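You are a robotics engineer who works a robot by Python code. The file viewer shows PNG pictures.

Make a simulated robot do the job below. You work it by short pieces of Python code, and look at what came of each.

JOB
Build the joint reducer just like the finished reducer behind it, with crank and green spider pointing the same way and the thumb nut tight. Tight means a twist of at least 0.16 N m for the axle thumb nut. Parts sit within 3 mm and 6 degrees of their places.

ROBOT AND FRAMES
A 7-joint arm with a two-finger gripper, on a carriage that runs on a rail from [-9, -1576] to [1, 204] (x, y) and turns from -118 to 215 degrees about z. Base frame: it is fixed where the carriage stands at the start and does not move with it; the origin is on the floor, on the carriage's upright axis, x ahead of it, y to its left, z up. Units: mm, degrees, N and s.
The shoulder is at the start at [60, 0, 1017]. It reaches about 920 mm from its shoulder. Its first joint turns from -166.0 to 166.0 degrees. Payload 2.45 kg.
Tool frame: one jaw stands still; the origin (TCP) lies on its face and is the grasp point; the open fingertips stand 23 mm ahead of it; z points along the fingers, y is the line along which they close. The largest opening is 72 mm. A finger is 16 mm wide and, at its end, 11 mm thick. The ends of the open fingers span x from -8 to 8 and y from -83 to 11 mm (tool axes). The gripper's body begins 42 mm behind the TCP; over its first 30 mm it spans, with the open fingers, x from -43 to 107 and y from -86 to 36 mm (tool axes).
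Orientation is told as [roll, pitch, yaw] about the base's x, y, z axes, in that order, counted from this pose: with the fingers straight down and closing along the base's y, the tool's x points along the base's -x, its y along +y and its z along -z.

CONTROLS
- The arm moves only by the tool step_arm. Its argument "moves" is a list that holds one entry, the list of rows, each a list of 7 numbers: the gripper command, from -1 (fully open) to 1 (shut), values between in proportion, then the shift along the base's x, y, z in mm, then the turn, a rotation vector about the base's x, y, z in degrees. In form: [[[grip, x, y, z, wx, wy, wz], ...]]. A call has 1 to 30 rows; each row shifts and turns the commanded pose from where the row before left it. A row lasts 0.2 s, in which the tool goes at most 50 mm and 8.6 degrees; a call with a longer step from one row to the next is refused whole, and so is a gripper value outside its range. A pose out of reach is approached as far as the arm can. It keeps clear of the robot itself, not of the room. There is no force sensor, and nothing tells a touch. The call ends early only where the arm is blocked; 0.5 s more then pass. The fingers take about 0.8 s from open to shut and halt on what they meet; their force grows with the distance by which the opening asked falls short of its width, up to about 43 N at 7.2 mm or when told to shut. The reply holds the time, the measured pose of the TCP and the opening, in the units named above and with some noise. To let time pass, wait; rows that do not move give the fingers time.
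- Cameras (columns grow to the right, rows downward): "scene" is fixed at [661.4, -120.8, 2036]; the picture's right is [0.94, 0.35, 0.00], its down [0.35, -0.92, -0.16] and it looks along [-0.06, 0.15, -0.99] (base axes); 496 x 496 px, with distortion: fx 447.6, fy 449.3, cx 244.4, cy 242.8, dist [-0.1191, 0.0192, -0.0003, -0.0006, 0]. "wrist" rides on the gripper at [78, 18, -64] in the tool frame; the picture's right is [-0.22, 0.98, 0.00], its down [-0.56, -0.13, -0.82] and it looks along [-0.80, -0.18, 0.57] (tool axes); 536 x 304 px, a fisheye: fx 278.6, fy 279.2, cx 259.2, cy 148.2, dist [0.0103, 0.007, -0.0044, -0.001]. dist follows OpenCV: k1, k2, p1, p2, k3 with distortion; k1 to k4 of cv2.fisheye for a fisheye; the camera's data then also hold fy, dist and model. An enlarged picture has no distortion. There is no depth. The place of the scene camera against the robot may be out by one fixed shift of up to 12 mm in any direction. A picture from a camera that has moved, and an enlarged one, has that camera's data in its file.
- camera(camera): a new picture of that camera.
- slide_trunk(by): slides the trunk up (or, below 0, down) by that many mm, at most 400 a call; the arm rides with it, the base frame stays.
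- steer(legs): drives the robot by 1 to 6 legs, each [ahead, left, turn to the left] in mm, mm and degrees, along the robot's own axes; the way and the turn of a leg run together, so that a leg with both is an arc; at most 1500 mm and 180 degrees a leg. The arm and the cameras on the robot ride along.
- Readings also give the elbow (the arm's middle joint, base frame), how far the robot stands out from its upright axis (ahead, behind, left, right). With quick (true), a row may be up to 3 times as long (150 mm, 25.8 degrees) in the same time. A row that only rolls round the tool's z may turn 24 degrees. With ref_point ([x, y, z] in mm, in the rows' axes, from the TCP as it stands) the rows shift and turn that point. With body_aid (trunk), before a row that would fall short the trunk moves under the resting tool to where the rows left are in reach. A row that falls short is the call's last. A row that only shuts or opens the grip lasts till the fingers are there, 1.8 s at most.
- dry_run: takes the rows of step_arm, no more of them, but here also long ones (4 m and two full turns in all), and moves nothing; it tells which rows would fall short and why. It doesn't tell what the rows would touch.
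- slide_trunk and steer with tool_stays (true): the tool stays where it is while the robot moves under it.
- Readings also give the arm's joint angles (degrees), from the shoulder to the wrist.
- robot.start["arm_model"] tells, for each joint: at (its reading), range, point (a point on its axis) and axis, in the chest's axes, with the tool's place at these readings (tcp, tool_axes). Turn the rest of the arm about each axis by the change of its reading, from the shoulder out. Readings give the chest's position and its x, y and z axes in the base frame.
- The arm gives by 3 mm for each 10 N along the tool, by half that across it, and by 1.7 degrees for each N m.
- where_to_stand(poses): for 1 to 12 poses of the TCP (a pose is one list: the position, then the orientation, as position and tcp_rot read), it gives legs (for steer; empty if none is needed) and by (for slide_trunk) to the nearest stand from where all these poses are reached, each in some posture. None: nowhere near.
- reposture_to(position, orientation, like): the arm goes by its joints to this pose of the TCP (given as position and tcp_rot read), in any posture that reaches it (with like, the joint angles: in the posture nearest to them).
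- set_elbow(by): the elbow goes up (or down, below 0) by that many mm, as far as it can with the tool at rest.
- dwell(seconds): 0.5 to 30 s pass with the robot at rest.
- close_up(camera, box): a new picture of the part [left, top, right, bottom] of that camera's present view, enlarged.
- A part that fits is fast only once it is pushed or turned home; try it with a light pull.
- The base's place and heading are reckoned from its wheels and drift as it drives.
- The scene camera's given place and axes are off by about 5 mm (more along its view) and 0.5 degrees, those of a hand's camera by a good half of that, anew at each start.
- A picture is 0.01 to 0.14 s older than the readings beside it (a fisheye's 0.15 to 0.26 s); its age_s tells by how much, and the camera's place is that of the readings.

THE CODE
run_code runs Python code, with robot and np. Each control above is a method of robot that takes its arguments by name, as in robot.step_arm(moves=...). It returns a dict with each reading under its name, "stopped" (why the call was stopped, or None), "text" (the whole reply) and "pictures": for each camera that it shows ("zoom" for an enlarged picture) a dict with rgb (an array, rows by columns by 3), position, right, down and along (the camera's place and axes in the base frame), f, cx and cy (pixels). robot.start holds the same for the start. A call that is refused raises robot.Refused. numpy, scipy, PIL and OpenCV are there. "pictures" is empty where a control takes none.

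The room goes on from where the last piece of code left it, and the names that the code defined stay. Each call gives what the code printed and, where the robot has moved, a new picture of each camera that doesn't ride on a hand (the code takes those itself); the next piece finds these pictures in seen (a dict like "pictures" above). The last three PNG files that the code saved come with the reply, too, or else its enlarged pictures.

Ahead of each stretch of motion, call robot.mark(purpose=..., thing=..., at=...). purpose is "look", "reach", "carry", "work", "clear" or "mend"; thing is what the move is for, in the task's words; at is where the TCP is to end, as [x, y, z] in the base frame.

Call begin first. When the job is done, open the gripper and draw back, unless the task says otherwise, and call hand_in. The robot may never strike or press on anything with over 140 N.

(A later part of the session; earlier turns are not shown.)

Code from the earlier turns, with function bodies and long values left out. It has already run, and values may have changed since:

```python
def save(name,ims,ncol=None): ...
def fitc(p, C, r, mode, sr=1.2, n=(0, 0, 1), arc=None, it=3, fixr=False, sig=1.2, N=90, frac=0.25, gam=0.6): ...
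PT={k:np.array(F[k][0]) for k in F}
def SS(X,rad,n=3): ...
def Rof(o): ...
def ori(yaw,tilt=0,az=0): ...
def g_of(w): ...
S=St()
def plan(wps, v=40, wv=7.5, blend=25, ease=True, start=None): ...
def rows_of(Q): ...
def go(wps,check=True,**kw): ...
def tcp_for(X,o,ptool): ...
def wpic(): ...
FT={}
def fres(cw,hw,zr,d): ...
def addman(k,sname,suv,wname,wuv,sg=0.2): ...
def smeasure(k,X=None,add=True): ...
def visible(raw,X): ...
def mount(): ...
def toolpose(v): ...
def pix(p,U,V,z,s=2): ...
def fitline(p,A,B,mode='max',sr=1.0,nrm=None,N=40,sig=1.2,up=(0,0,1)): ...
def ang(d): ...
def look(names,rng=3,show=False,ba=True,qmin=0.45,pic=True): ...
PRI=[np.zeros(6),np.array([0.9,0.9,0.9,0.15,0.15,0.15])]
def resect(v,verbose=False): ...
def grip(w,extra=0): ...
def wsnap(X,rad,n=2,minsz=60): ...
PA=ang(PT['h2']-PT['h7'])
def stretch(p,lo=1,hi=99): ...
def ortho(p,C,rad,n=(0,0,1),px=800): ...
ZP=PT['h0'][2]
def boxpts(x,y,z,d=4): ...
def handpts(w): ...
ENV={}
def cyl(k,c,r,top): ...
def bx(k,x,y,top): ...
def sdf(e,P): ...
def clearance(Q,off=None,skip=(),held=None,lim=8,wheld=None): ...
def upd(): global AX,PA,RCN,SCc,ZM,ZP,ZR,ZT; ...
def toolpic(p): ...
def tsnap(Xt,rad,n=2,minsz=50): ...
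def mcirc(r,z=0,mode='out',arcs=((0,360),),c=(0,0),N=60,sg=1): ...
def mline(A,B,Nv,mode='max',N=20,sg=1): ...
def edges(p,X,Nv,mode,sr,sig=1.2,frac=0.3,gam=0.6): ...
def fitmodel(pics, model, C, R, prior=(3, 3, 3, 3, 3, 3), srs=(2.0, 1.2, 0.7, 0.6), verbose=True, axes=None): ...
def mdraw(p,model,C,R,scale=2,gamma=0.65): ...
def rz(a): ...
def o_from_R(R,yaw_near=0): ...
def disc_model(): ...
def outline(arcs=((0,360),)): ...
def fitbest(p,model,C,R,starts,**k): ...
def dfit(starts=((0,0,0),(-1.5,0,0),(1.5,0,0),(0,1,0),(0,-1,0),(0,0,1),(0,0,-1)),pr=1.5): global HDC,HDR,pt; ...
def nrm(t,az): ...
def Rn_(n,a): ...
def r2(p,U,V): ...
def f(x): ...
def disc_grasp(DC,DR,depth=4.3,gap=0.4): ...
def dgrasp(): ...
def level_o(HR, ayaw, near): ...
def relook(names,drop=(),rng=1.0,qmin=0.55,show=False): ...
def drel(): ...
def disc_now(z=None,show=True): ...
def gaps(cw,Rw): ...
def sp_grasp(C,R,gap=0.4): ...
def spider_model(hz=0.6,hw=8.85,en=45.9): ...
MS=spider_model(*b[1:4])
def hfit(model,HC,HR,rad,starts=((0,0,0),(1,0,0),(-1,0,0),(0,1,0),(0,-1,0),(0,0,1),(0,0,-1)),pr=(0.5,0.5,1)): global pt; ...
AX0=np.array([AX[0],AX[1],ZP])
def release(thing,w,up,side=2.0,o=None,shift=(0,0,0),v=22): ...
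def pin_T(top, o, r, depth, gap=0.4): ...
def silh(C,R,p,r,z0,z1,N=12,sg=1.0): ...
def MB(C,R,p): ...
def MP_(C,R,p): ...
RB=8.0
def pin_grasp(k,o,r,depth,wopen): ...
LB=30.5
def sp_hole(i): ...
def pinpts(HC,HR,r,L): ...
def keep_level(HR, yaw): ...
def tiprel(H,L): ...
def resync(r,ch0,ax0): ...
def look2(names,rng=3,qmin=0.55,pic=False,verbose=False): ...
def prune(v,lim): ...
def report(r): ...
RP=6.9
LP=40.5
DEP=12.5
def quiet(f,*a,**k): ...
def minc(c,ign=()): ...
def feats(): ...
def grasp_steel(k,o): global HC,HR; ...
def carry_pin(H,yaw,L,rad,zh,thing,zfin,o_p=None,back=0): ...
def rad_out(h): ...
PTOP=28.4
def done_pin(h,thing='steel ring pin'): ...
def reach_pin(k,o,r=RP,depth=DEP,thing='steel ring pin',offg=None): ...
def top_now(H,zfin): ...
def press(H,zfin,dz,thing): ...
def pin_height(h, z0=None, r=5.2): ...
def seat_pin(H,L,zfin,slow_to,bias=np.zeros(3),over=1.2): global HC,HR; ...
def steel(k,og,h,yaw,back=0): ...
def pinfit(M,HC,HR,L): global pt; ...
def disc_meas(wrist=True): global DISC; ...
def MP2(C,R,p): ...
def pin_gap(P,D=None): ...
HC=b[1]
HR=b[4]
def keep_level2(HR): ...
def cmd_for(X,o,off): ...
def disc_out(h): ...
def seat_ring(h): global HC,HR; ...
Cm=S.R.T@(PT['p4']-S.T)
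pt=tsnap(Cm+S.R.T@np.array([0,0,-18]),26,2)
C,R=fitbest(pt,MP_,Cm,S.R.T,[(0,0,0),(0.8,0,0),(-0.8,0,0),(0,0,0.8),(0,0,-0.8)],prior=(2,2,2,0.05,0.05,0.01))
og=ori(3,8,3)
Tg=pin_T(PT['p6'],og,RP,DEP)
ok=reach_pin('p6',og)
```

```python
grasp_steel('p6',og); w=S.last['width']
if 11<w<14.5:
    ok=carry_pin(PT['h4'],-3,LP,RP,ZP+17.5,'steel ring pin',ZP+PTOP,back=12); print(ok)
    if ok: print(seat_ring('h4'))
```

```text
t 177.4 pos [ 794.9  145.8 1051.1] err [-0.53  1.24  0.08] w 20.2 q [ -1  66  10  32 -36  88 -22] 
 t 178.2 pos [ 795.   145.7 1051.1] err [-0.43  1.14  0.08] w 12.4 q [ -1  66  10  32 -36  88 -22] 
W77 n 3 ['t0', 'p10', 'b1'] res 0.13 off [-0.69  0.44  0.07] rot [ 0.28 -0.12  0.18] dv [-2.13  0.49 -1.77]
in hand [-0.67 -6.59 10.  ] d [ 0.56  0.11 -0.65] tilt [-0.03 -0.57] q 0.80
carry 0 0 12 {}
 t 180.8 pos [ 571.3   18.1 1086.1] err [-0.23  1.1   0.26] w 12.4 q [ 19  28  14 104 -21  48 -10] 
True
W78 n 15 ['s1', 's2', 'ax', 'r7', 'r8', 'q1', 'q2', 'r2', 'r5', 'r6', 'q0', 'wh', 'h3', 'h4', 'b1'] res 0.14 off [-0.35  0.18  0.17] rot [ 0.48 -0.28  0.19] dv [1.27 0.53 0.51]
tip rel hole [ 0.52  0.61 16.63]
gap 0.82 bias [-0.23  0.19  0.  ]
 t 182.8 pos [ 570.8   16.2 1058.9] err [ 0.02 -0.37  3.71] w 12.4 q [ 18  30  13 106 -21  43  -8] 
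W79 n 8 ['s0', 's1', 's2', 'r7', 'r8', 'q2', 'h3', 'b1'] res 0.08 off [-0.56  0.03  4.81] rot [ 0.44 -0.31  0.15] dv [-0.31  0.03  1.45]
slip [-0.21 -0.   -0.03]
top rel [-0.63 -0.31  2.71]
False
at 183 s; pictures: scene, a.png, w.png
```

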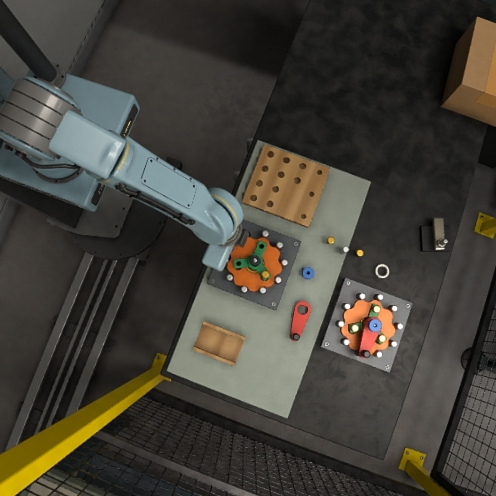

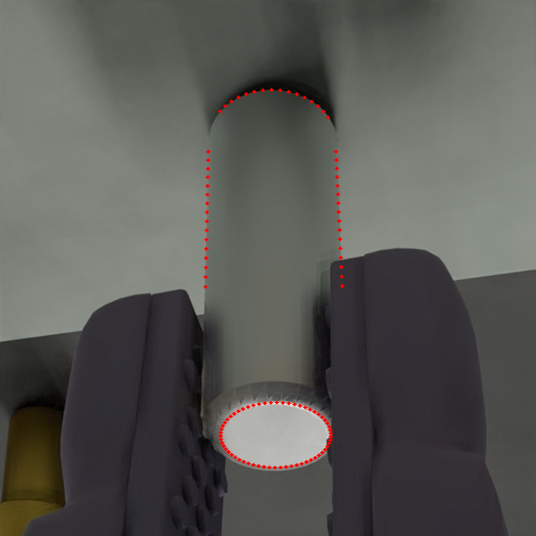

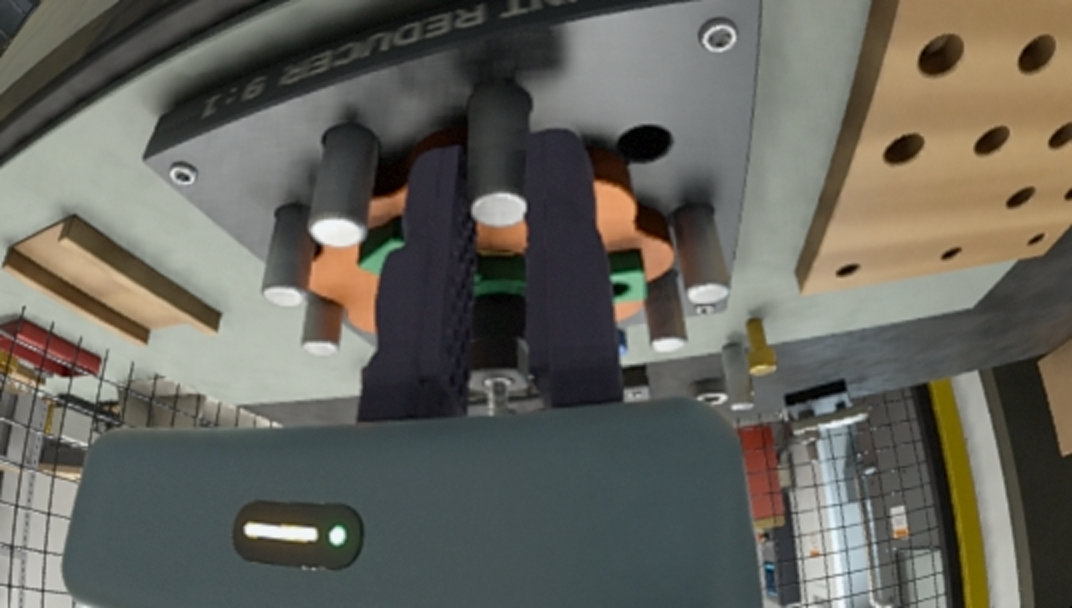

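```python
done_pin('h4')
look2(feats(),pic=True)
for h in ['h4','h5','h6','h7','h2']:
    try: pin_height(h)
    except Exception as e: print(h,e)
og=ori(0,12,0)
Tg=pin_T(PT['p10'],og,RP,DEP); clearance(np.array([np.r_[Tg+[0,2,20],og,24],np.r_[Tg,og,24]]),off=np.zeros(3),skip=('p10',))
```

```text
t 184.6 pos [ 570.7   18.2 1081.3] err [-0.19 -0.37  3.12] w 22.7 q [ 18  28  13 104 -21  46 -10] 
W80 n 11 ['s1', 's2', 'ax', 'r7', 'r8', 'q2', 'r5', 'r6', 'wh', 'h3', 'b1'] res 0.17 off [-0.96 -0.27  1.15] rot [ 0.33 -0.47  0.2 ] dv [-2.    0.14 -1.04]
h4 top z rel 27.8 lateral 0.1 r 5.07 q 0.81
h5 top z rel 27.8 lateral 0.3 r 5.01 q 0.87
h6 top z rel 27.8 lateral 0.0 r 5.03 q 0.94
h7 top z rel 27.9 lateral 0.0 r 4.95 q 0.51
h2 top z rel 27.9 lateral 0.3 r 5.01 q 0.96
clearance {}
at 185 s; pictures: scene, w.png
```

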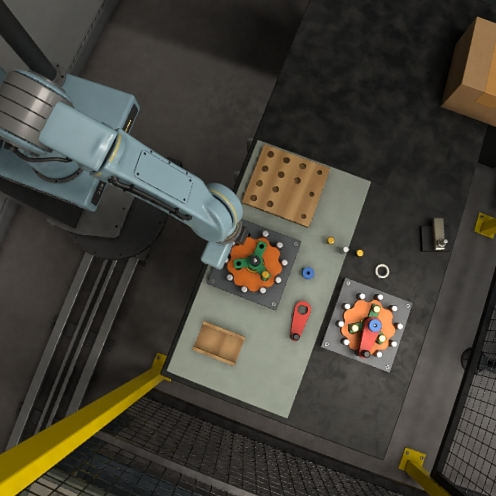

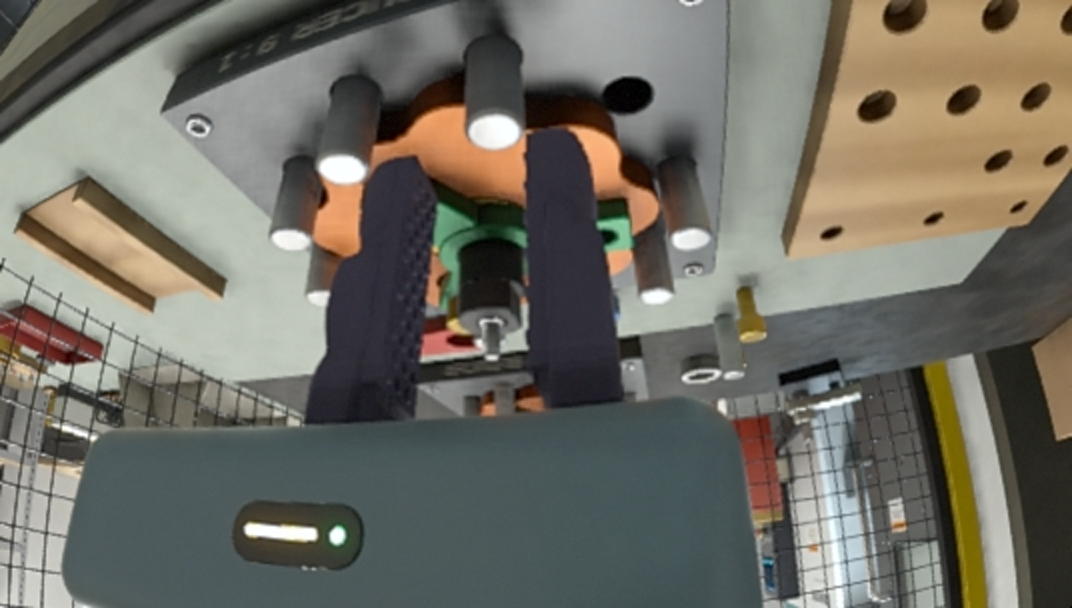

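```python
ok=reach_pin('p10',og); print(ok)
if ok: pics=disc_meas(wrist=False)
```

```text
reach p10 0 10 10 {('fing', 'axle'): 6.9, ('fing', 'shaft'): 5.2}
 t 186.8 pos [ 808.6   99.1 1073.1] err [-1.09  3.39  0.76] w 24.5 q [  2  66   8  29 -33  87 -22] 
W81 n 4 ['t0', 't1', 'wh', 'p10'] res 0.05 off [-1.36  1.92 -0.58] rot [ 0.38 -0.03  0.05] dv [-0.75 -0.57 -1.66]
True
disc [ 0.99 -3.68 12.02] dir 118.85 q 0.50
pin gaps [0.47, 0.43, 0.6, 0.81, 0.94, 0.97, 1.14, 0.77, 0.5, 0.42]
at 187 s; pictures: scene, w.png
```

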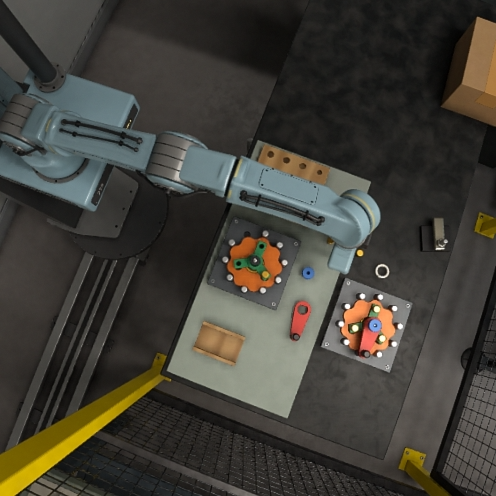

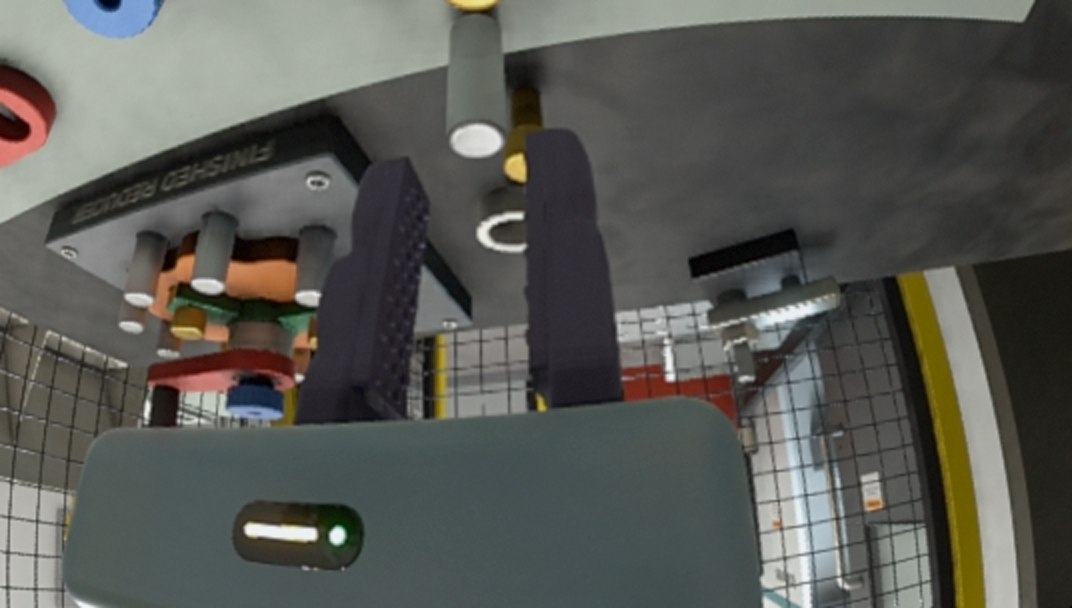

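```python
grasp_steel('p10',og); w=S.last['width']
for yaw in (-35,-28,-20,-12,-5,5):
    o_=keep_level(HR,yaw); Tf=tcp_for([PT['h3'][0],PT['h3'][1],ZP+PTOP],o_,HC)
    print(yaw,end=' '); clearance(np.array([np.r_[Tf+[0,0,20],o_,20],np.r_[Tf,o_,20]]),off=np.zeros(3),lim=12)
```

```text
t 188.1 pos [ 809.6   93.2 1055.4] err [-0.95  1.41  2.47] w 20.4 q [  2  66   9  32 -32  83 -21] 
 t 188.8 pos [ 809.6   93.2 1055.2] err [-0.95  1.41  2.27] w 12.2 q [  2  66   9  32 -32  83 -21] 
W82 n 3 ['nut', 't0', 't1'] res 0.04 off [-1.31  0.87  0.41] rot [ 0.33 -0.13  0.07] dv [-1.19 -0.64 -1.03]
in hand [-1.82 -6.63 13.21] d [ 0.15 -0.03 -0.12] tilt [ 0.1  -0.06] q 0.74
-35 clearance {('fing', 'Ph4'): 7.0, ('fing', 'disc'): 7.5}
-28 clearance {('fing', 'Ph4'): 6.1, ('fing', 'disc'): 6.8}
-20 clearance {('fing', 'Ph4'): 4.5, ('fing', 'disc'): 6.0}
-12 clearance {('fing', 'Ph4'): 4.2, ('fing', 'disc'): 5.3}
-5 clearance {('fing', 'Ph4'): 5.4, ('fing', 'disc'): 4.6}
5 clearance {('fing', 'disc'): 4.6, ('fing', 'Ph4'): 9.0}
at 189 s; pictures: scene, a.png
```

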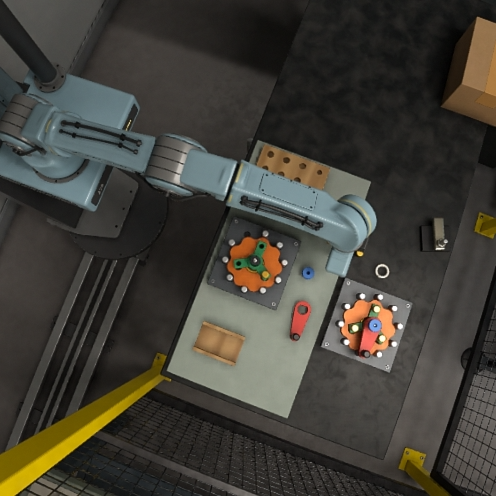

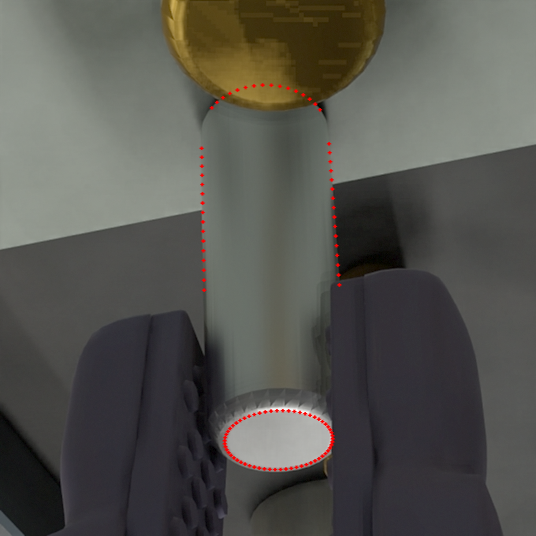

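```python
ok=carry_pin(PT['h3'],8,LP,RP,ZP+17.5,'steel ring pin',ZP+PTOP,back=12); print(ok)
if ok: print(seat_ring('h3'))
```

```text
carry 0 0 11 {}
 t 191.2 pos [ 594.5   49.4 1091.9] err [2.63 1.03 3.52] w 12.2 q [ 19  29  18 102 -20  45 -17] 
True
W83 n 14 ['s1', 'ax', 'knob', 't0', 't1', 'r7', 'r8', 'q1', 'q2', 'r1', 'r2', 'r5', 'r6', 'q0'] res 0.11 off [1.63 0.93 3.71] rot [ 0.33 -0.18  0.2 ] dv [-0.42  0.28  2.09]
tip rel hole [ 2.41  1.25 20.2 ]
gap 0.75 bias [-0.13  0.27  0.  ]
 t 192.2 pos [ 590.1   47.  1086.7] err [ 0.78 -0.39  0.32] w 12.2 q [ 19  29  18 103 -20  44 -17] 
W84 n 14 ['s1', 'ax', 'knob', 't0', 't1', 'r7', 'r8', 'q1', 'q2', 'r1', 'r2', 'r5', 'r6', 'h3'] res 0.15 off [ 0.63  0.3  -0.1 ] rot [ 0.28 -0.2   0.14] dv [-0.39  0.36  0.31]
tip rel hole [-1.11 -0.41 14.39]
 t 194.3 pos [ 591.1   48.9 1061.1] err [0.79 0.83 3.41] w 12.2 q [ 18  31  17 105 -20  39 -15] 
W85 n 8 ['knob', 'r7', 'r8', 'q2', 'r1', 'r4', 'r5', 'b1'] res 0.11 off [0.03 0.22 1.58] rot [ 0.21 -0.6   0.17] dv [-1.57  1.23 -0.84]
slip [-0.11  0.11  0.21]
top rel [-0.78 -0.03 -0.47]
True
at 194 s; pictures: scene, w.png
```

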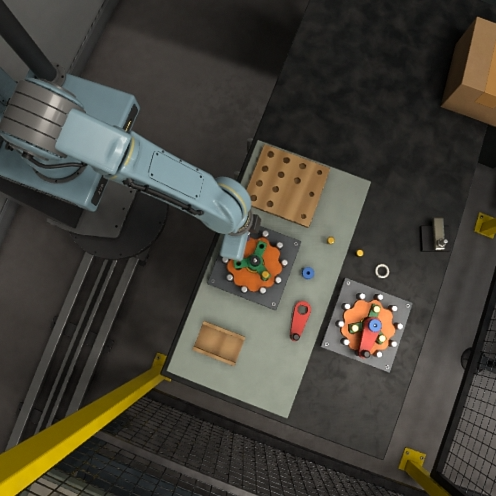

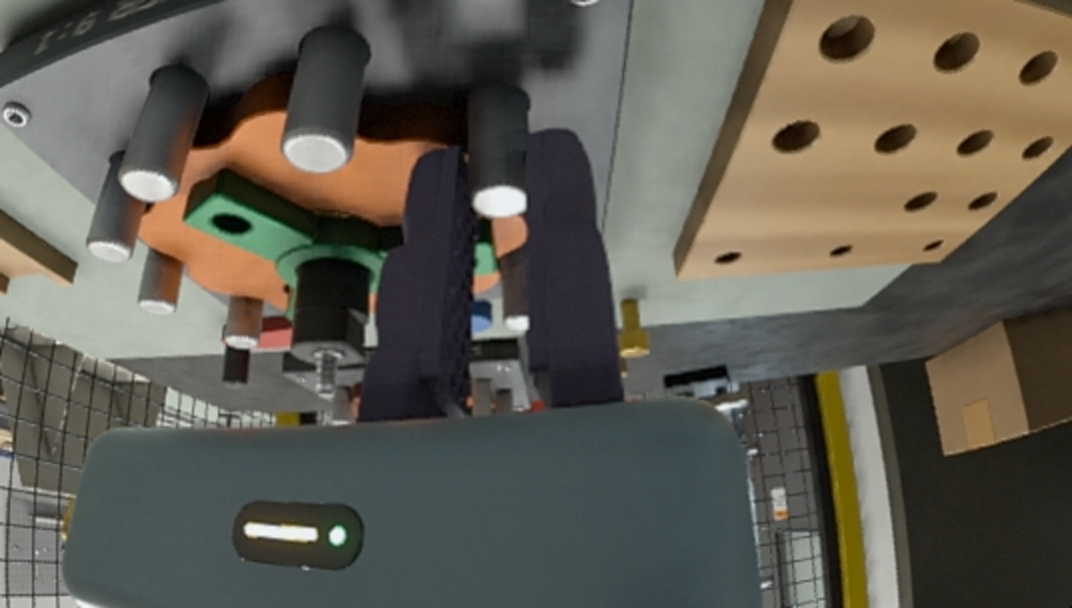

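```python
done_pin('h3')
og=ori(0,6,0)
ok=reach_pin('b1',og,r=RB,depth=8,thing='brass pin'); print(ok)
pics=disc_meas(wrist=False)
ps=SS(AX0+[0,0,22],55,4)
SPC,SPR=fitmodel(ps,MS,AX0+[0,0,22.0],rz(PA+118),prior=(1,1,.05,.05,.05,2)); print(SPC-AX0,(ang(SPR[:,0])-PA)%360)
pz=SS(AX0+[0,0,15],85,3)
save('s',[mdraw(pz,MS,SPC,SPR,scale=2)])
print([sp_hole(i)-AX0 for i in range(3)])
```

```text
t 196.2 pos [ 590.4   49.6 1082.5] err [ 0.37 -0.45  1.8 ] w 22.7 q [ 18  29  17 103 -20  43 -17] 
reach b1 0 0 8 {}
 t 198.1 pos [ 775.7  110.7 1064.1] err [0.05 4.29 2.38] w 26.4 q [  2  60   8  41 -33  86 -20] 
W86 n 5 ['nut', 'crh', 't1', 'wh', 'b1'] res 0.12 off [-1.26  2.59  2.65] rot [ 0.19 -0.05 -0.04] dv [-1.38 -0.96  1.45]
True
disc [ 1.01 -3.7  12.02] dir 118.85 q 0.49
pin gaps [0.47, 0.45, 0.63, 0.84, 0.98, 1.0, 1.16, 0.75, 0.47, 0.4]
fit x [-0.64  0.1  -0.01  0.01 -0.   -0.61] med 0.131 q 0.53 sd [0.02 0.02 0.05 0.05 0.05 0.06]
[ 0.62  0.2  21.99] 117.38874812197832
[array([-31.97, -16.41,  22.  ]), array([ 31.3 , -19.71,  22.  ]), array([ 2.52, 36.74, 21.99])]
at 198 s; pictures: scene, w.png, s.png
```

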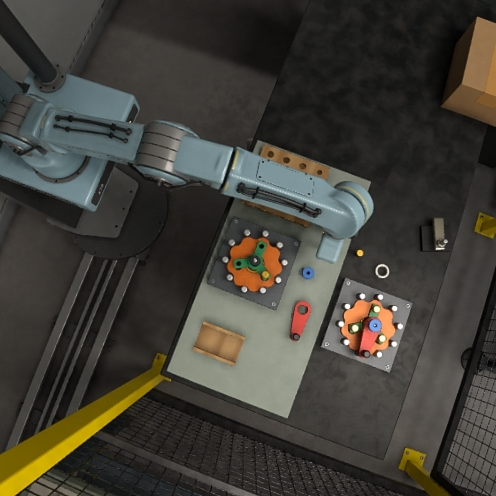

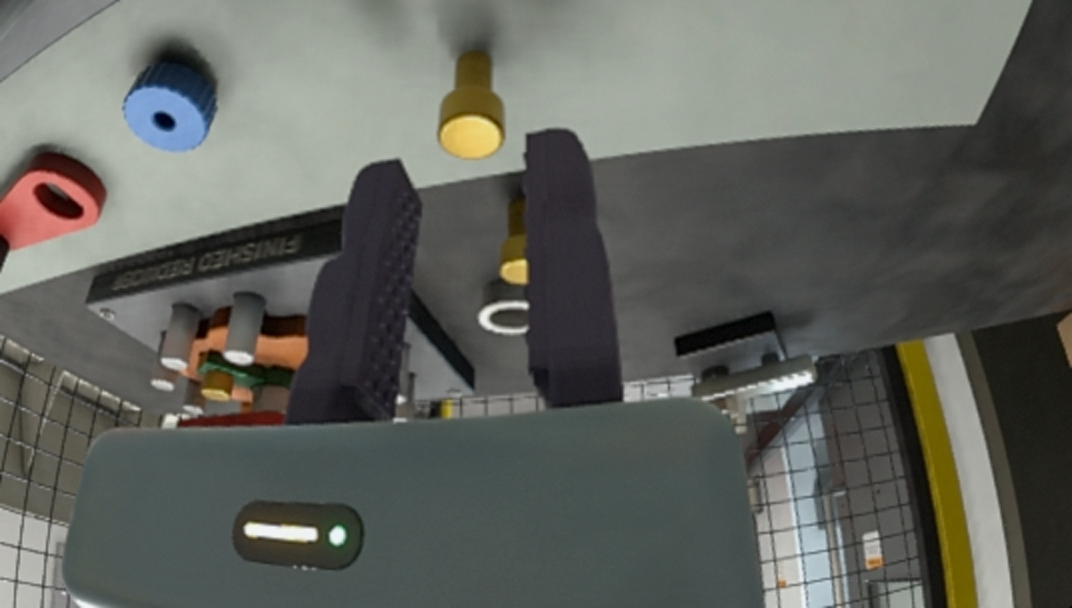

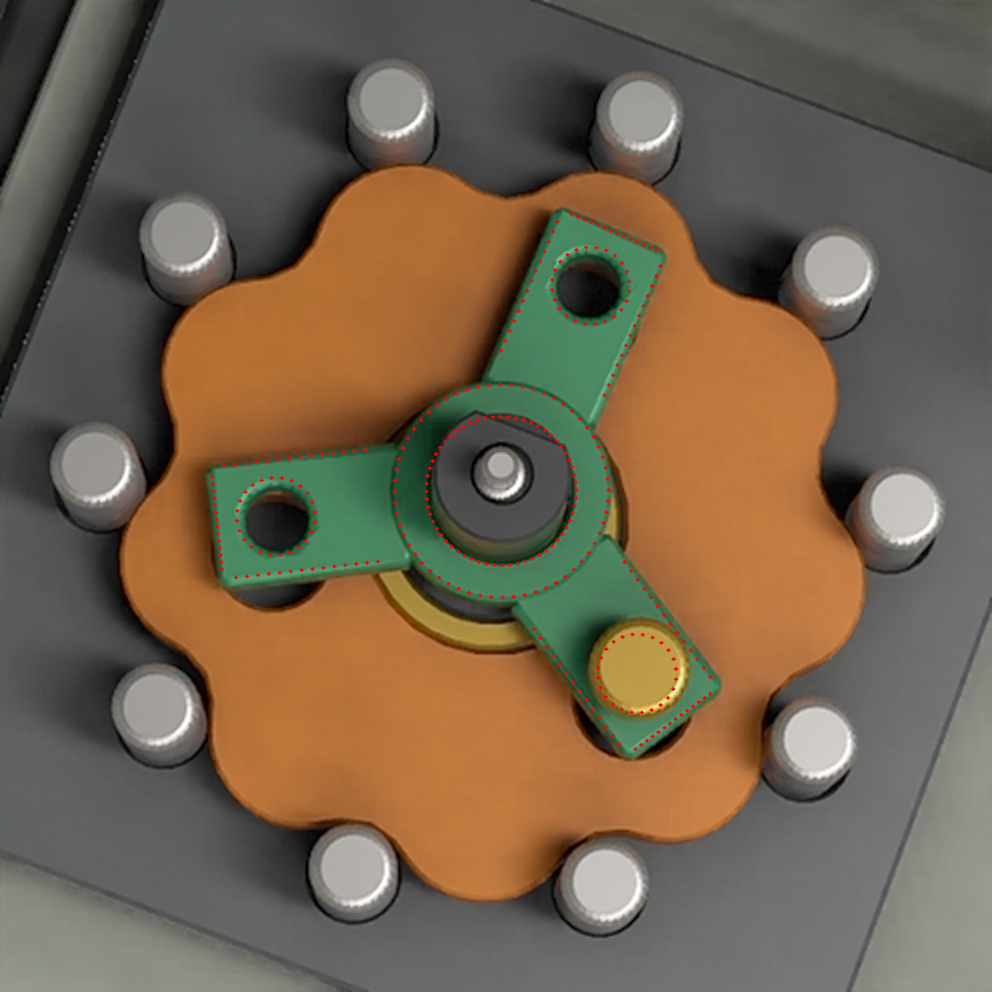

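```python
HC,HR=pin_grasp('b1',og,RB,8,25); ENV.pop('b1'); look2(feats()); Cm=S.R.T@(PT['b1']-S.T); Cm[1]=-0.5-S.last['width']/2; print(HC,Cm)
HC,HR=pinfit(MB,Cm,S.R.T,LB); save('a',mdraw(pt,MB,HC,HR,scale=1))
Hh=sp_hole(2)
for yaw in (-70,-60,-50,-40,-30):
    o_=keep_level(HR,yaw); Tf=tcp_for([Hh[0],Hh[1],ZP+32.3],o_,HC)
    print(yaw,end=' '); clearance(np.array([np.r_[Tf+[0,0,30],o_,21],np.r_[Tf,o_,21]]),off=np.zeros(3),lim=10)
```

```text
t 199.3 pos [ 776.1  101.9 1045.6] err [-0.31  0.08  2.03] w 22.6 q [  2  61   9  44 -32  82 -19] 
 t 200.1 pos [ 776.2  101.8 1045.5] err [-0.21 -0.02  1.93] w 14.4 q [  2  61   9  44 -32  82 -19] 
W87 n 3 ['nut', 'crh', 't0'] res 0.06 off [-1.17  0.18 -0.22] rot [ 0.22 -0.04 -0.13] dv [-1.53  1.46 -0.29]
[-0.75 -7.7  15.85] [-0.97 -7.7  12.99]
in hand [-0.9  -7.62 12.69] d [ 0.07  0.08 -0.3 ] tilt [-0.03 -0.41] q 0.81
-70 clearance {('fing', 'arm00'): 0.1, ('fing', 'arm01'): -1.0, ('fing', 'hub'): 7.5, ('fing', 'disc'): 9.0}
-60 clearance {('fing', 'arm00'): -0.1, ('fing', 'arm01'): -1.0, ('fing', 'hub'): 4.4, ('fing', 'disc'): 9.0}
-50 clearance {('fing', 'shaft'): 7.3, ('fing', 'arm00'): -0.3, ('fing', 'arm01'): -1.0, ('fing', 'Ph2'): 7.6, ('fing', 'hub'): 0.4, ('fing', 'disc'): 9.0}
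-40 clearance {('fing', 'shaft'): 3.3, ('fing', 'hub'): -0.0, ('fing', 'arm00'): -0.5, ('fing', 'arm01'): -1.0, ('fing', 'Ph2'): 4.6, ('fing', 'disc'): 9.0}
-30 clearance {('fing', 'axle'): 7.4, ('fing', 'shaft'): -0.6, ('fing', 'hub'): -0.5, ('fing', 'arm00'): -0.7, ('fing', 'arm01'): -1.0, ('fing', 'Ph2'): 2.4, ('fing', 'bush'): 9.7, ('fing', 'disc'): 9.0}
at 200 s; pictures: scene, a.png
```

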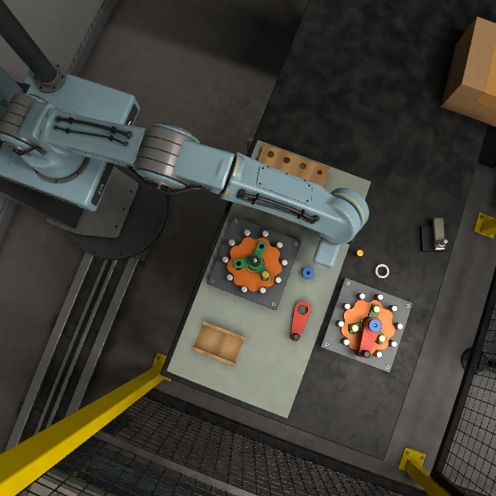

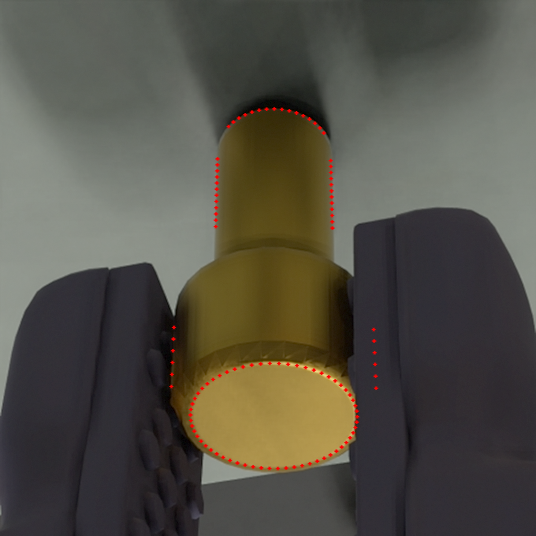

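```python
ok=carry_pin(Hh,-55,LB,4.9,ZP+27.5,'brass pin',ZP+34.5,back=8); print(ok)
if ok:
    look2(feats(),pic=True); e=tiprel(Hh,LB)
    p=wsnap(Hh+[0,0,8],26,2); save('a',mdraw(p,MS,SPC,SPR,scale=2))
```

```text
carry 0 0 12 {('held', 'arm00'): 5.4, ('held', 'arm01'): 5.4}
 t 202.7 pos [ 643.5   34.8 1089.4] err [0.71 2.16 1.12] w 14.4 q [  3  37  -3  84 -21  64  35] 
True
W88 n 6 ['s1', 's2', 'nut', 'crh', 't0', 't1'] res 0.12 off [-0.07  1.64  2.45] rot [ 0.2  -0.26  0.2 ] dv [-0.38  0.38  1.33]
tip rel hole [0.75 1.77 6.92]
at 203 s; pictures: scene, w.png, a.png
```

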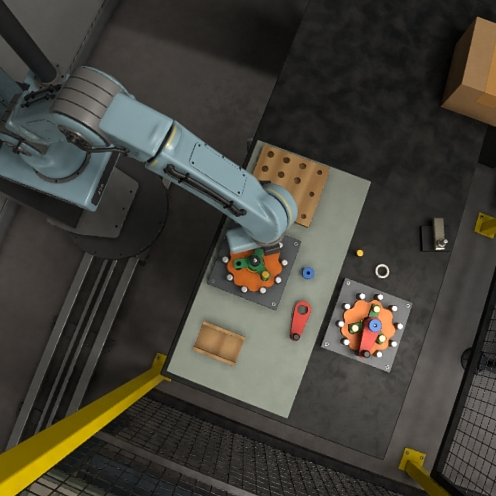

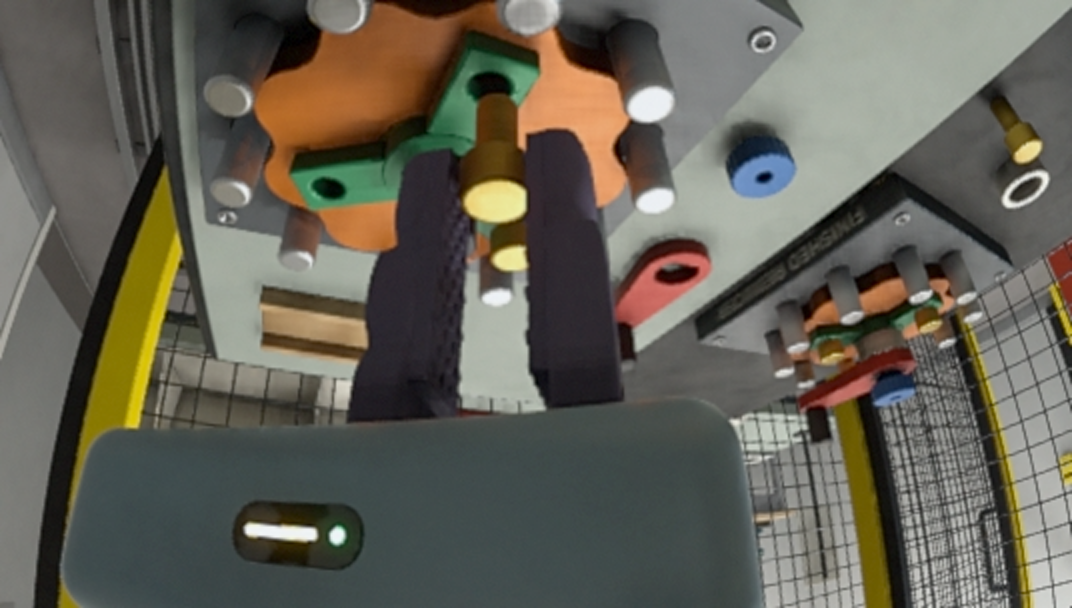

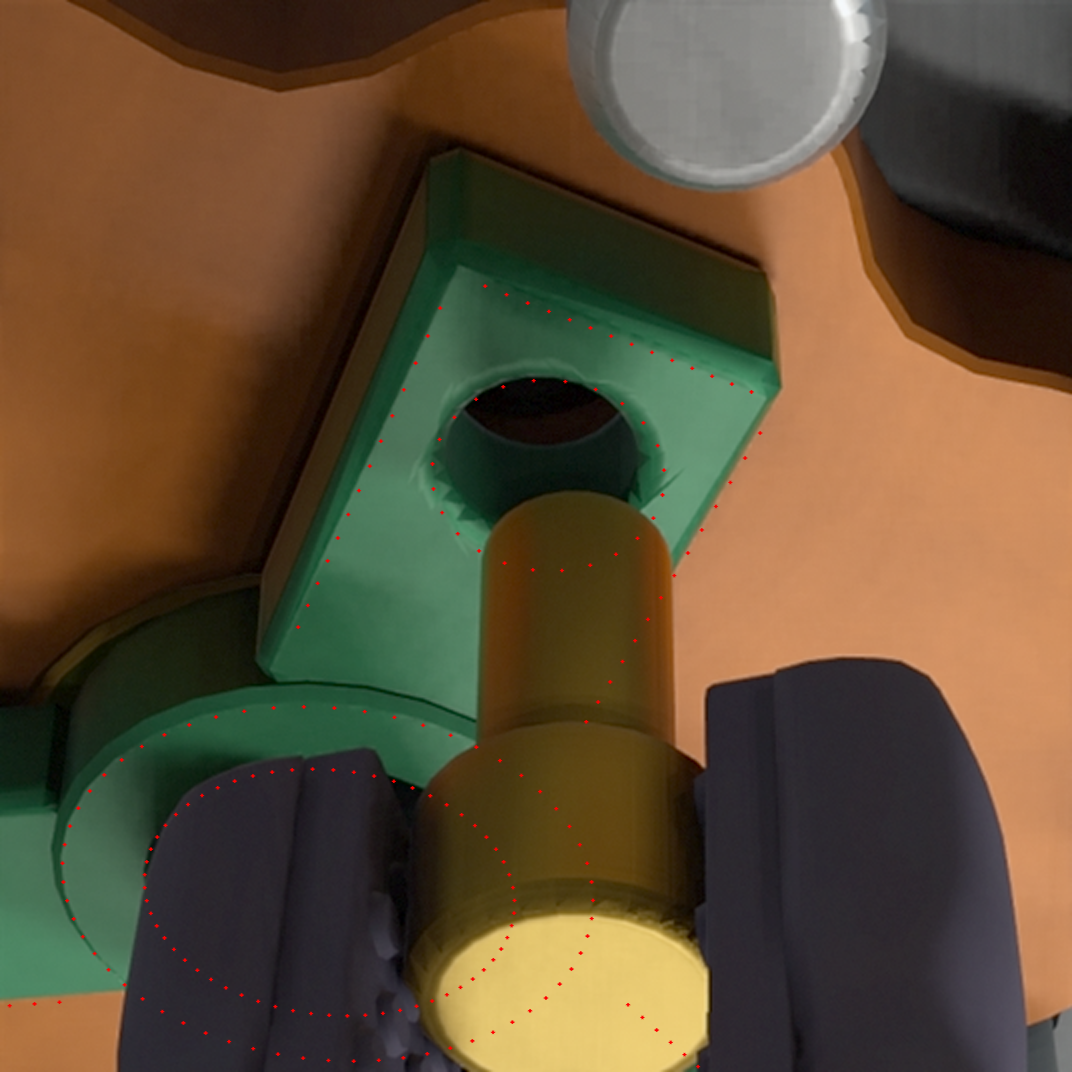

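```python
print(PRI)
look2(feats(),pic=False); e=tiprel(Hh,LB)
p=wsnap(Hh+[0,0,0],16,3)
C,R=fitmodel(p,MS,SPC,SPR,prior=(1,1,.05,.05,.05,1)); print(C-SPC, C+R@SPR.T@(Hh-SPC)-Hh)
save('a',mdraw(p,MS,C,R,scale=2))
p2=wsnap(sp_hole(0),16,3)
C2,R2=fitmodel([p,p2],MS,SPC,SPR,prior=(1,1,1,.05,.05,1)); print(C2-SPC, C2+R2@SPR.T@(Hh-SPC)-Hh)
```

```text
[array([-1. ,  0.5, -0.2,  0. ,  0. ,  0. ]), array([1.5 , 2.2 , 1.5 , 0.15, 0.15, 0.2 ])]
W89 n 6 ['s1', 's2', 'nut', 'crh', 't0', 't1'] res 0.12 off [-0.07  1.64  2.45] rot [ 0.2  -0.26  0.2 ] dv [-0.38  0.37  1.33]
tip rel hole [0.75 1.77 6.91]
fit x [ 0.32 -0.4   0.    0.   -0.   -0.4 ] med 0.099 q 0.15 sd [0.16 0.1  0.05 0.05 0.05 0.31]
[-0.46  0.21  0.  ] [-0.21  0.2  -0.  ]
fit x [ 0.15  0.09 -0.47 -0.   -0.01  0.18] med 0.093 q 0.18 sd [0.07 0.18 0.18 0.05 0.05 0.09]
[-0.1  -0.15 -0.47] [-0.21 -0.14 -0.47]
at 203 s; pictures: a.png
```

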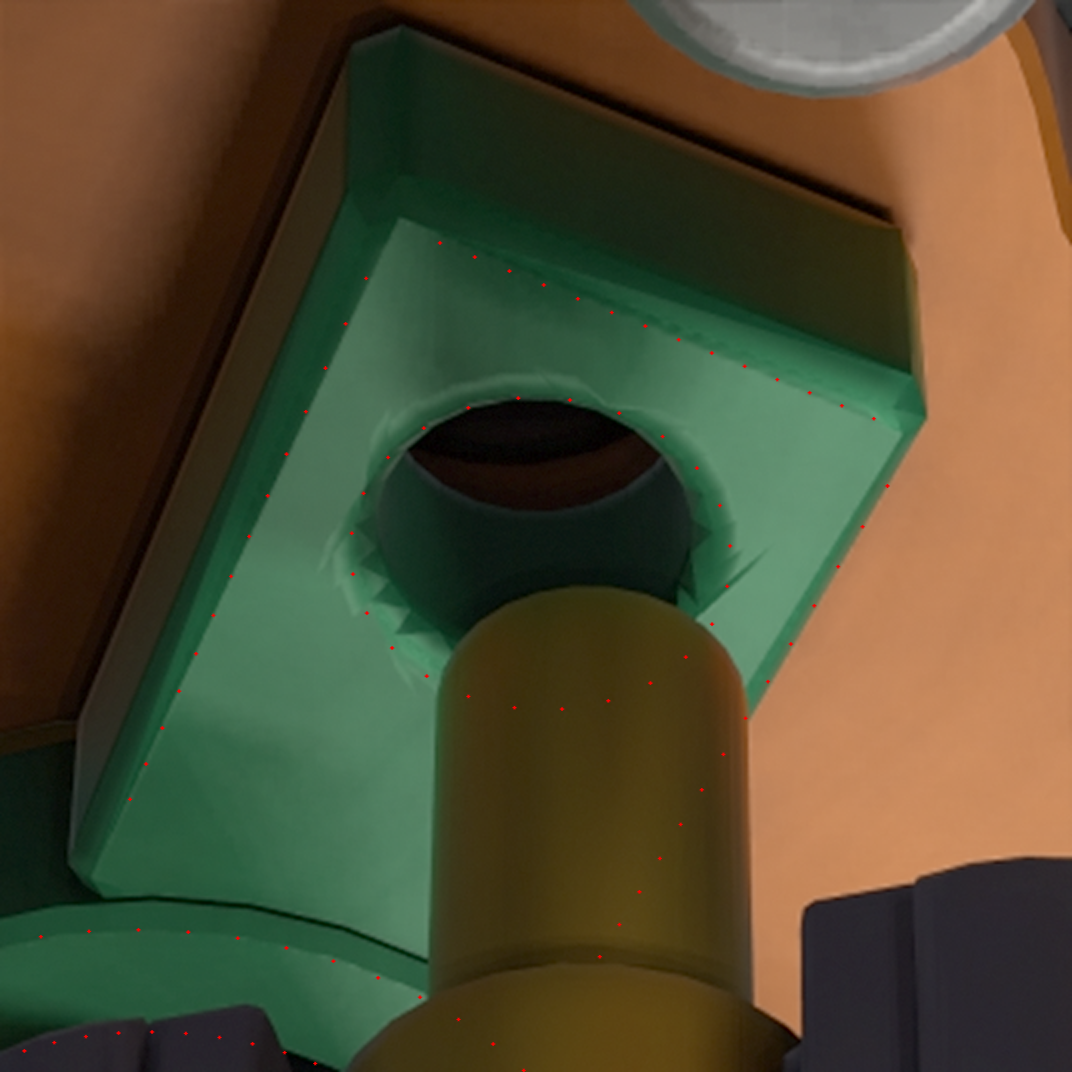

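```python
for i in range(10):
    X=np.r_[PT['h%d'%i][:2],ZP+28.0]; C,rr,e_,q=fitc(pz,X,5.2,'in',sr=1.2,sig=1.0); print(i,C-X,'r %.2f q %.2f'%(rr,q))
    PT['P%d'%i]=C; FT['P%d'%i]=(5.15,'in',-1)
Hh=Hh+[-0.2,0.05,-0.2]
e=tiprel(Hh,LB)
go([(S.P+[-e[0],-e[1],-(e[2]-3.0)],S.o,0,1.8)]); look2(feats()); e=tiprel(Hh,LB)
```

```text
0 [-0.22  0.31  0.  ] r 5.06 q 0.81
1 [-0.    0.17  0.  ] r 5.05 q 0.83
2 [-0.06  0.28  0.  ] r 5.06 q 0.81
3 [-0.24  0.15  0.  ] r 5.06 q 0.81
4 [-0.21  0.22  0.  ] r 5.08 q 0.79
5 [0.02 0.35 0.  ] r 5.08 q 0.78
6 [-0.26  0.13  0.  ] r 5.06 q 0.78
7 [ 0.1  -0.01  0.  ] r 5.05 q 0.77
8 [ 0.01 -0.27  0.  ] r 5.05 q 0.86
9 [-0.27  0.39  0.  ] r 5.05 q 0.81
tip rel hole [0.95 1.72 7.11]
 t 203.6 pos [ 642.    32.  1085.5] err [0.16 1.09 1.33] w 14.4 q [  3  37  -3  85 -21  63  35] 
W90 n 13 ['s2', 'nut', 'crh', 't0', 't1', 'P0', 'P1', 'P2', 'P3', 'P4', 'P5', 'P6', 'P8'] res 0.13 off [0.06 2.19 1.3 ] rot [ 0.22 -0.28  0.31] dv [0.21 1.2  0.3 ]
tip rel hole [0.15 0.56 1.85]
at 204 s; pictures: scene, 2009_zoom.png, 2010_zoom.png, 2011_zoom.png
```

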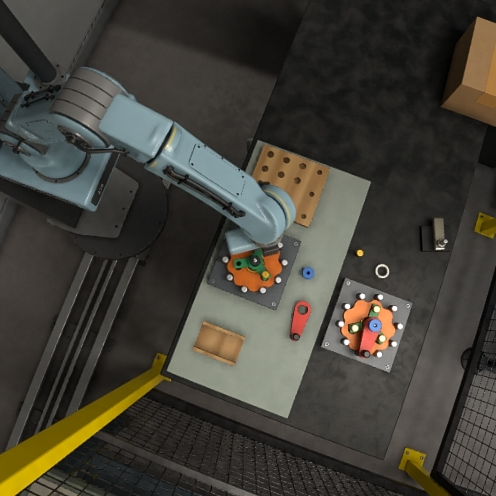

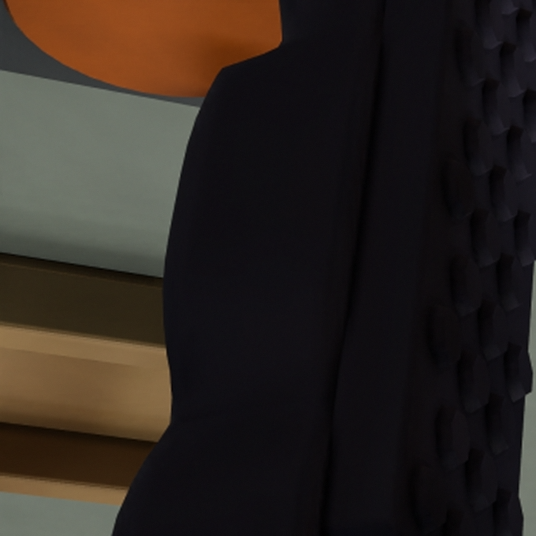

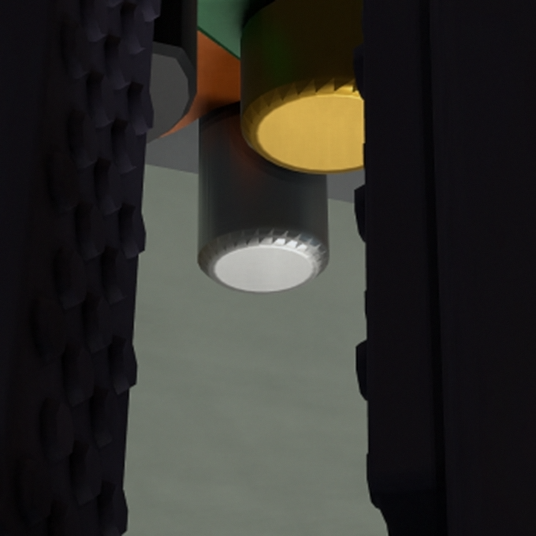

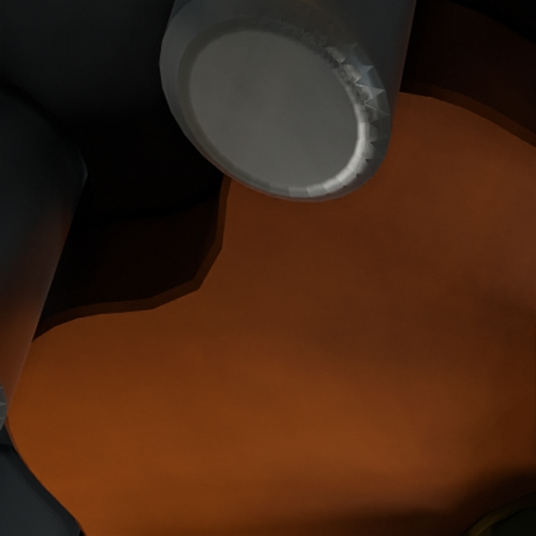

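```python
d=np.array([-e[0],-e[1]-0.1,0]); dz=-(e[2]+17.2)
go([(S.P+d+[0,0,-1.2],S.o,0,1.5),(S.P+d+[0,0,-7],S.o,0,3),(S.P+d+[-1.6,-0.1,-12],S.o,0,3),(S.P+d+[-1.6,-0.1,dz],S.o,0,3.5)],blend=[0.5,1,1])
look2(feats(),pic=True); e=top_now(Hh,ZP+32.3)
pt=tsnap(HC,14,2); C,R=quiet(fitmodel,pt,[mcirc(6.45,0,'in')],HC,HR,prior=(0.3,0.3,3,1,1,.01)); print('slip',C-HC)
p=wsnap(Hh,16,2); p2=wsnap(sp_hole(0),16,2)
C2,R2=fitmodel([p,p2],MS,SPC,rz(PA+119.5),prior=(0.6,0.6,.5,.05,.05,2)); print(C2-AX0,(ang(R2[:,0])-PA)%360)
save('a',[mdraw(p,MS,C2,R2,scale=1),mdraw(p2,MS,C2,R2,scale=1)])
```

```text
t 205.7 pos [ 638.9   30.3 1067.5] err [-1.19  0.14  2.39] w 14.4 q [  3  38  -3  87 -20  60  36] 
W91 n 13 ['s2', 'nut', 'crh', 't0', 't1', 'P0', 'P1', 'P2', 'P3', 'P4', 'P5', 'P6', 'P8'] res 0.09 off [-1.33  1.17  1.91] rot [ 0.34 -0.3   0.29] dv [0.95 0.75 0.59]
top rel [-3.13 -1.31  3.38]
slip [-0.06  0.17  0.16]
fit x [-0.92  0.7   0.85 -0.   -0.01 -2.15] med 0.133 q 0.11 sd [0.11 0.21 0.16 0.05 0.05 0.14]
[ 1.76  0.05 22.84] 117.35499489031588
at 206 s; pictures: scene, w.png, a.png
```

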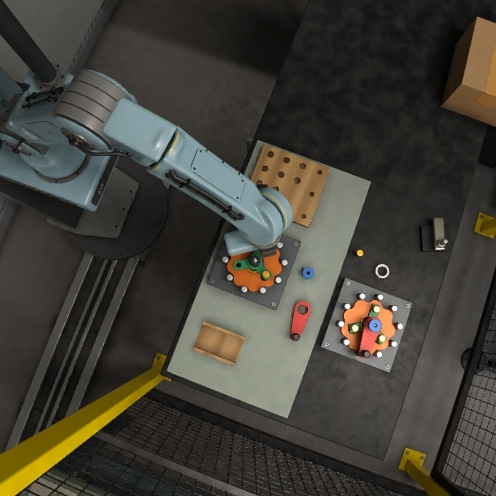

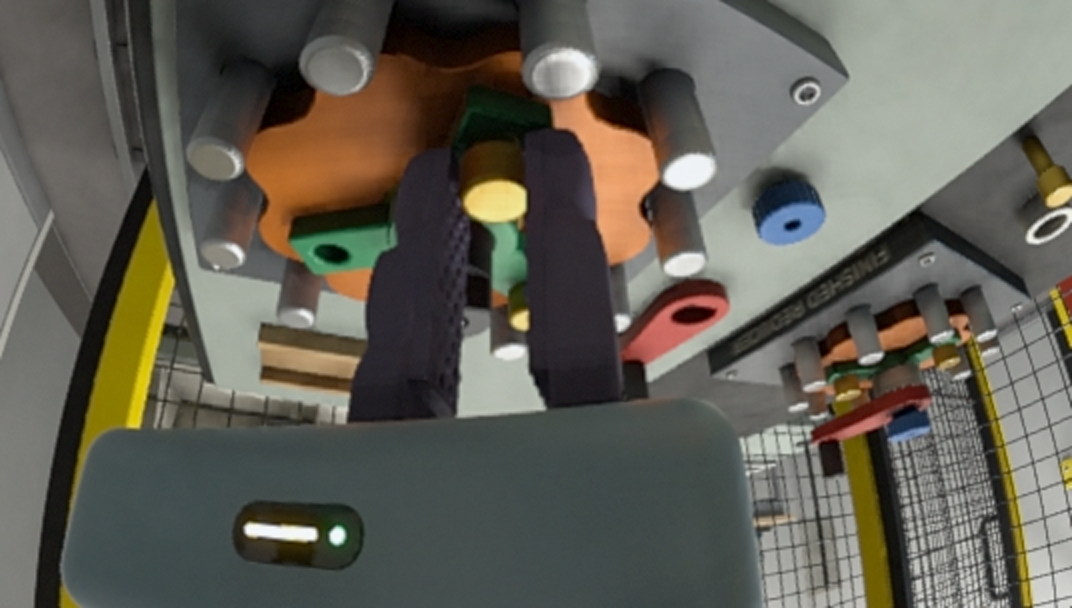

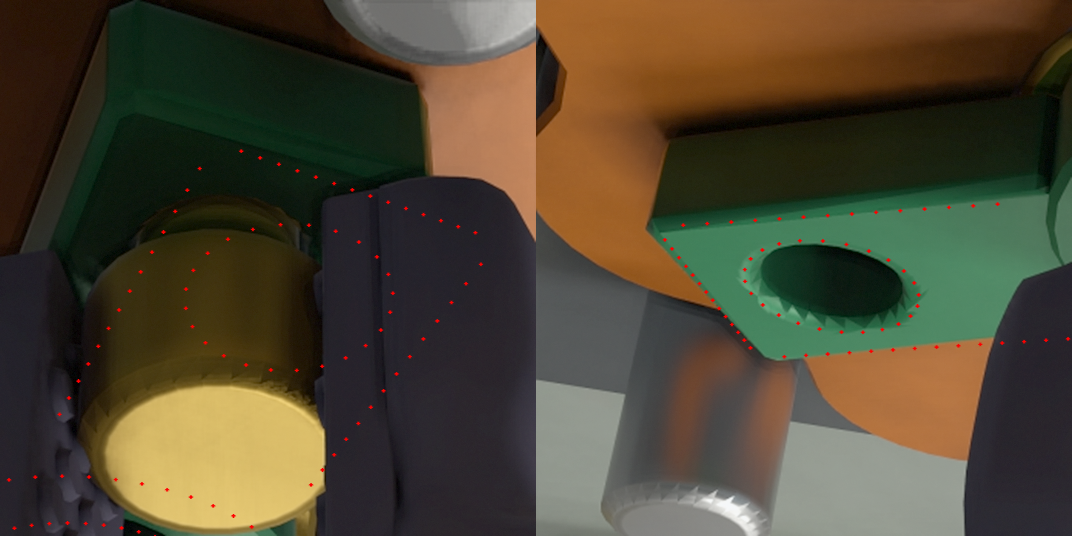

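```python
ty=Rof(S.o)[:,1]
robot.mark(purpose='clear',thing='brass pin',at=[float(x) for x in S.P+2*ty+[0,0,22]])
r=robot.step_arm(moves=[[[g_of(20),0.3*ty[0],0.3*ty[1],0,0,0,0],[g_of(20),0.3*ty[0],0.3*ty[1],0,0,0,0],[g_of(20),0,0,0,0,0,0]]+rows_of(plan([(S.P+2*ty+[0,0,1.5],S.o,20,5),(S.P+2*ty+[0,0,22],S.o,22,16)],blend=1.5,start=np.r_[S.P+0.6*ty,S.o,20]))])
S.P=S.P+2*ty+[0,0,22]; S.w=22; report(r)
look2(feats(),pic=True)
p=wsnap(AX0+[0,10,25],45,2)
best=None
for a in (118,119.5,121,122.5,124):
    C2,R2=fitmodel([p],MS,AX0+[0.3,-0.2,21.8],rz(PA+a),prior=(0.5,0.5,.3,.05,.05,2),verbose=False); print(a,C2-AX0,(ang(R2[:,0])-PA)%360,fitmodel.q)
    if best is None or fitmodel.q>best[0]: best=(fitmodel.q,C2,R2)
SPC,SPR=best[1:]
X=sp_hole(2); X[2]=ZP+32.3; pin_height('h2',z0=X,r=6.45)
save('a',mdraw(p,MS,SPC,SPR,scale=2))
```

```text
t 207.7 pos [ 640.3   33.  1088.7] err [-1.43  1.7   1.59] w 22.2 q [  3  37  -3  85 -21  63  35] 
W92 n 13 ['s2', 'ax', 'nut', 'crh', 't0', 't1', 'P0', 'P1', 'P2', 'P4', 'P5', 'P6', 'P8'] res 0.11 off [-1.16  1.53  0.94] rot [ 0.02 -0.56  0.06] dv [-0.3  -0.05 -0.72]
118 [ 0.09 -0.76 21.27] 121.71717272802016 0.48427672955974843
119.5 [ 0.08 -0.75 21.29] 121.73312785659414 0.48427672955974843
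121 [ 0.09 -0.76 21.28] 121.72492371787615 0.49056603773584906
122.5 [ 0.08 -0.77 21.25] 121.83580052310839 0.5
124 [ 0.08 -0.75 21.27] 121.82938242436717 0.5
h2 top z rel 32.1 lateral 0.4 r 6.46 q 0.93
at 208 s; pictures: scene, w.png, a.png
```

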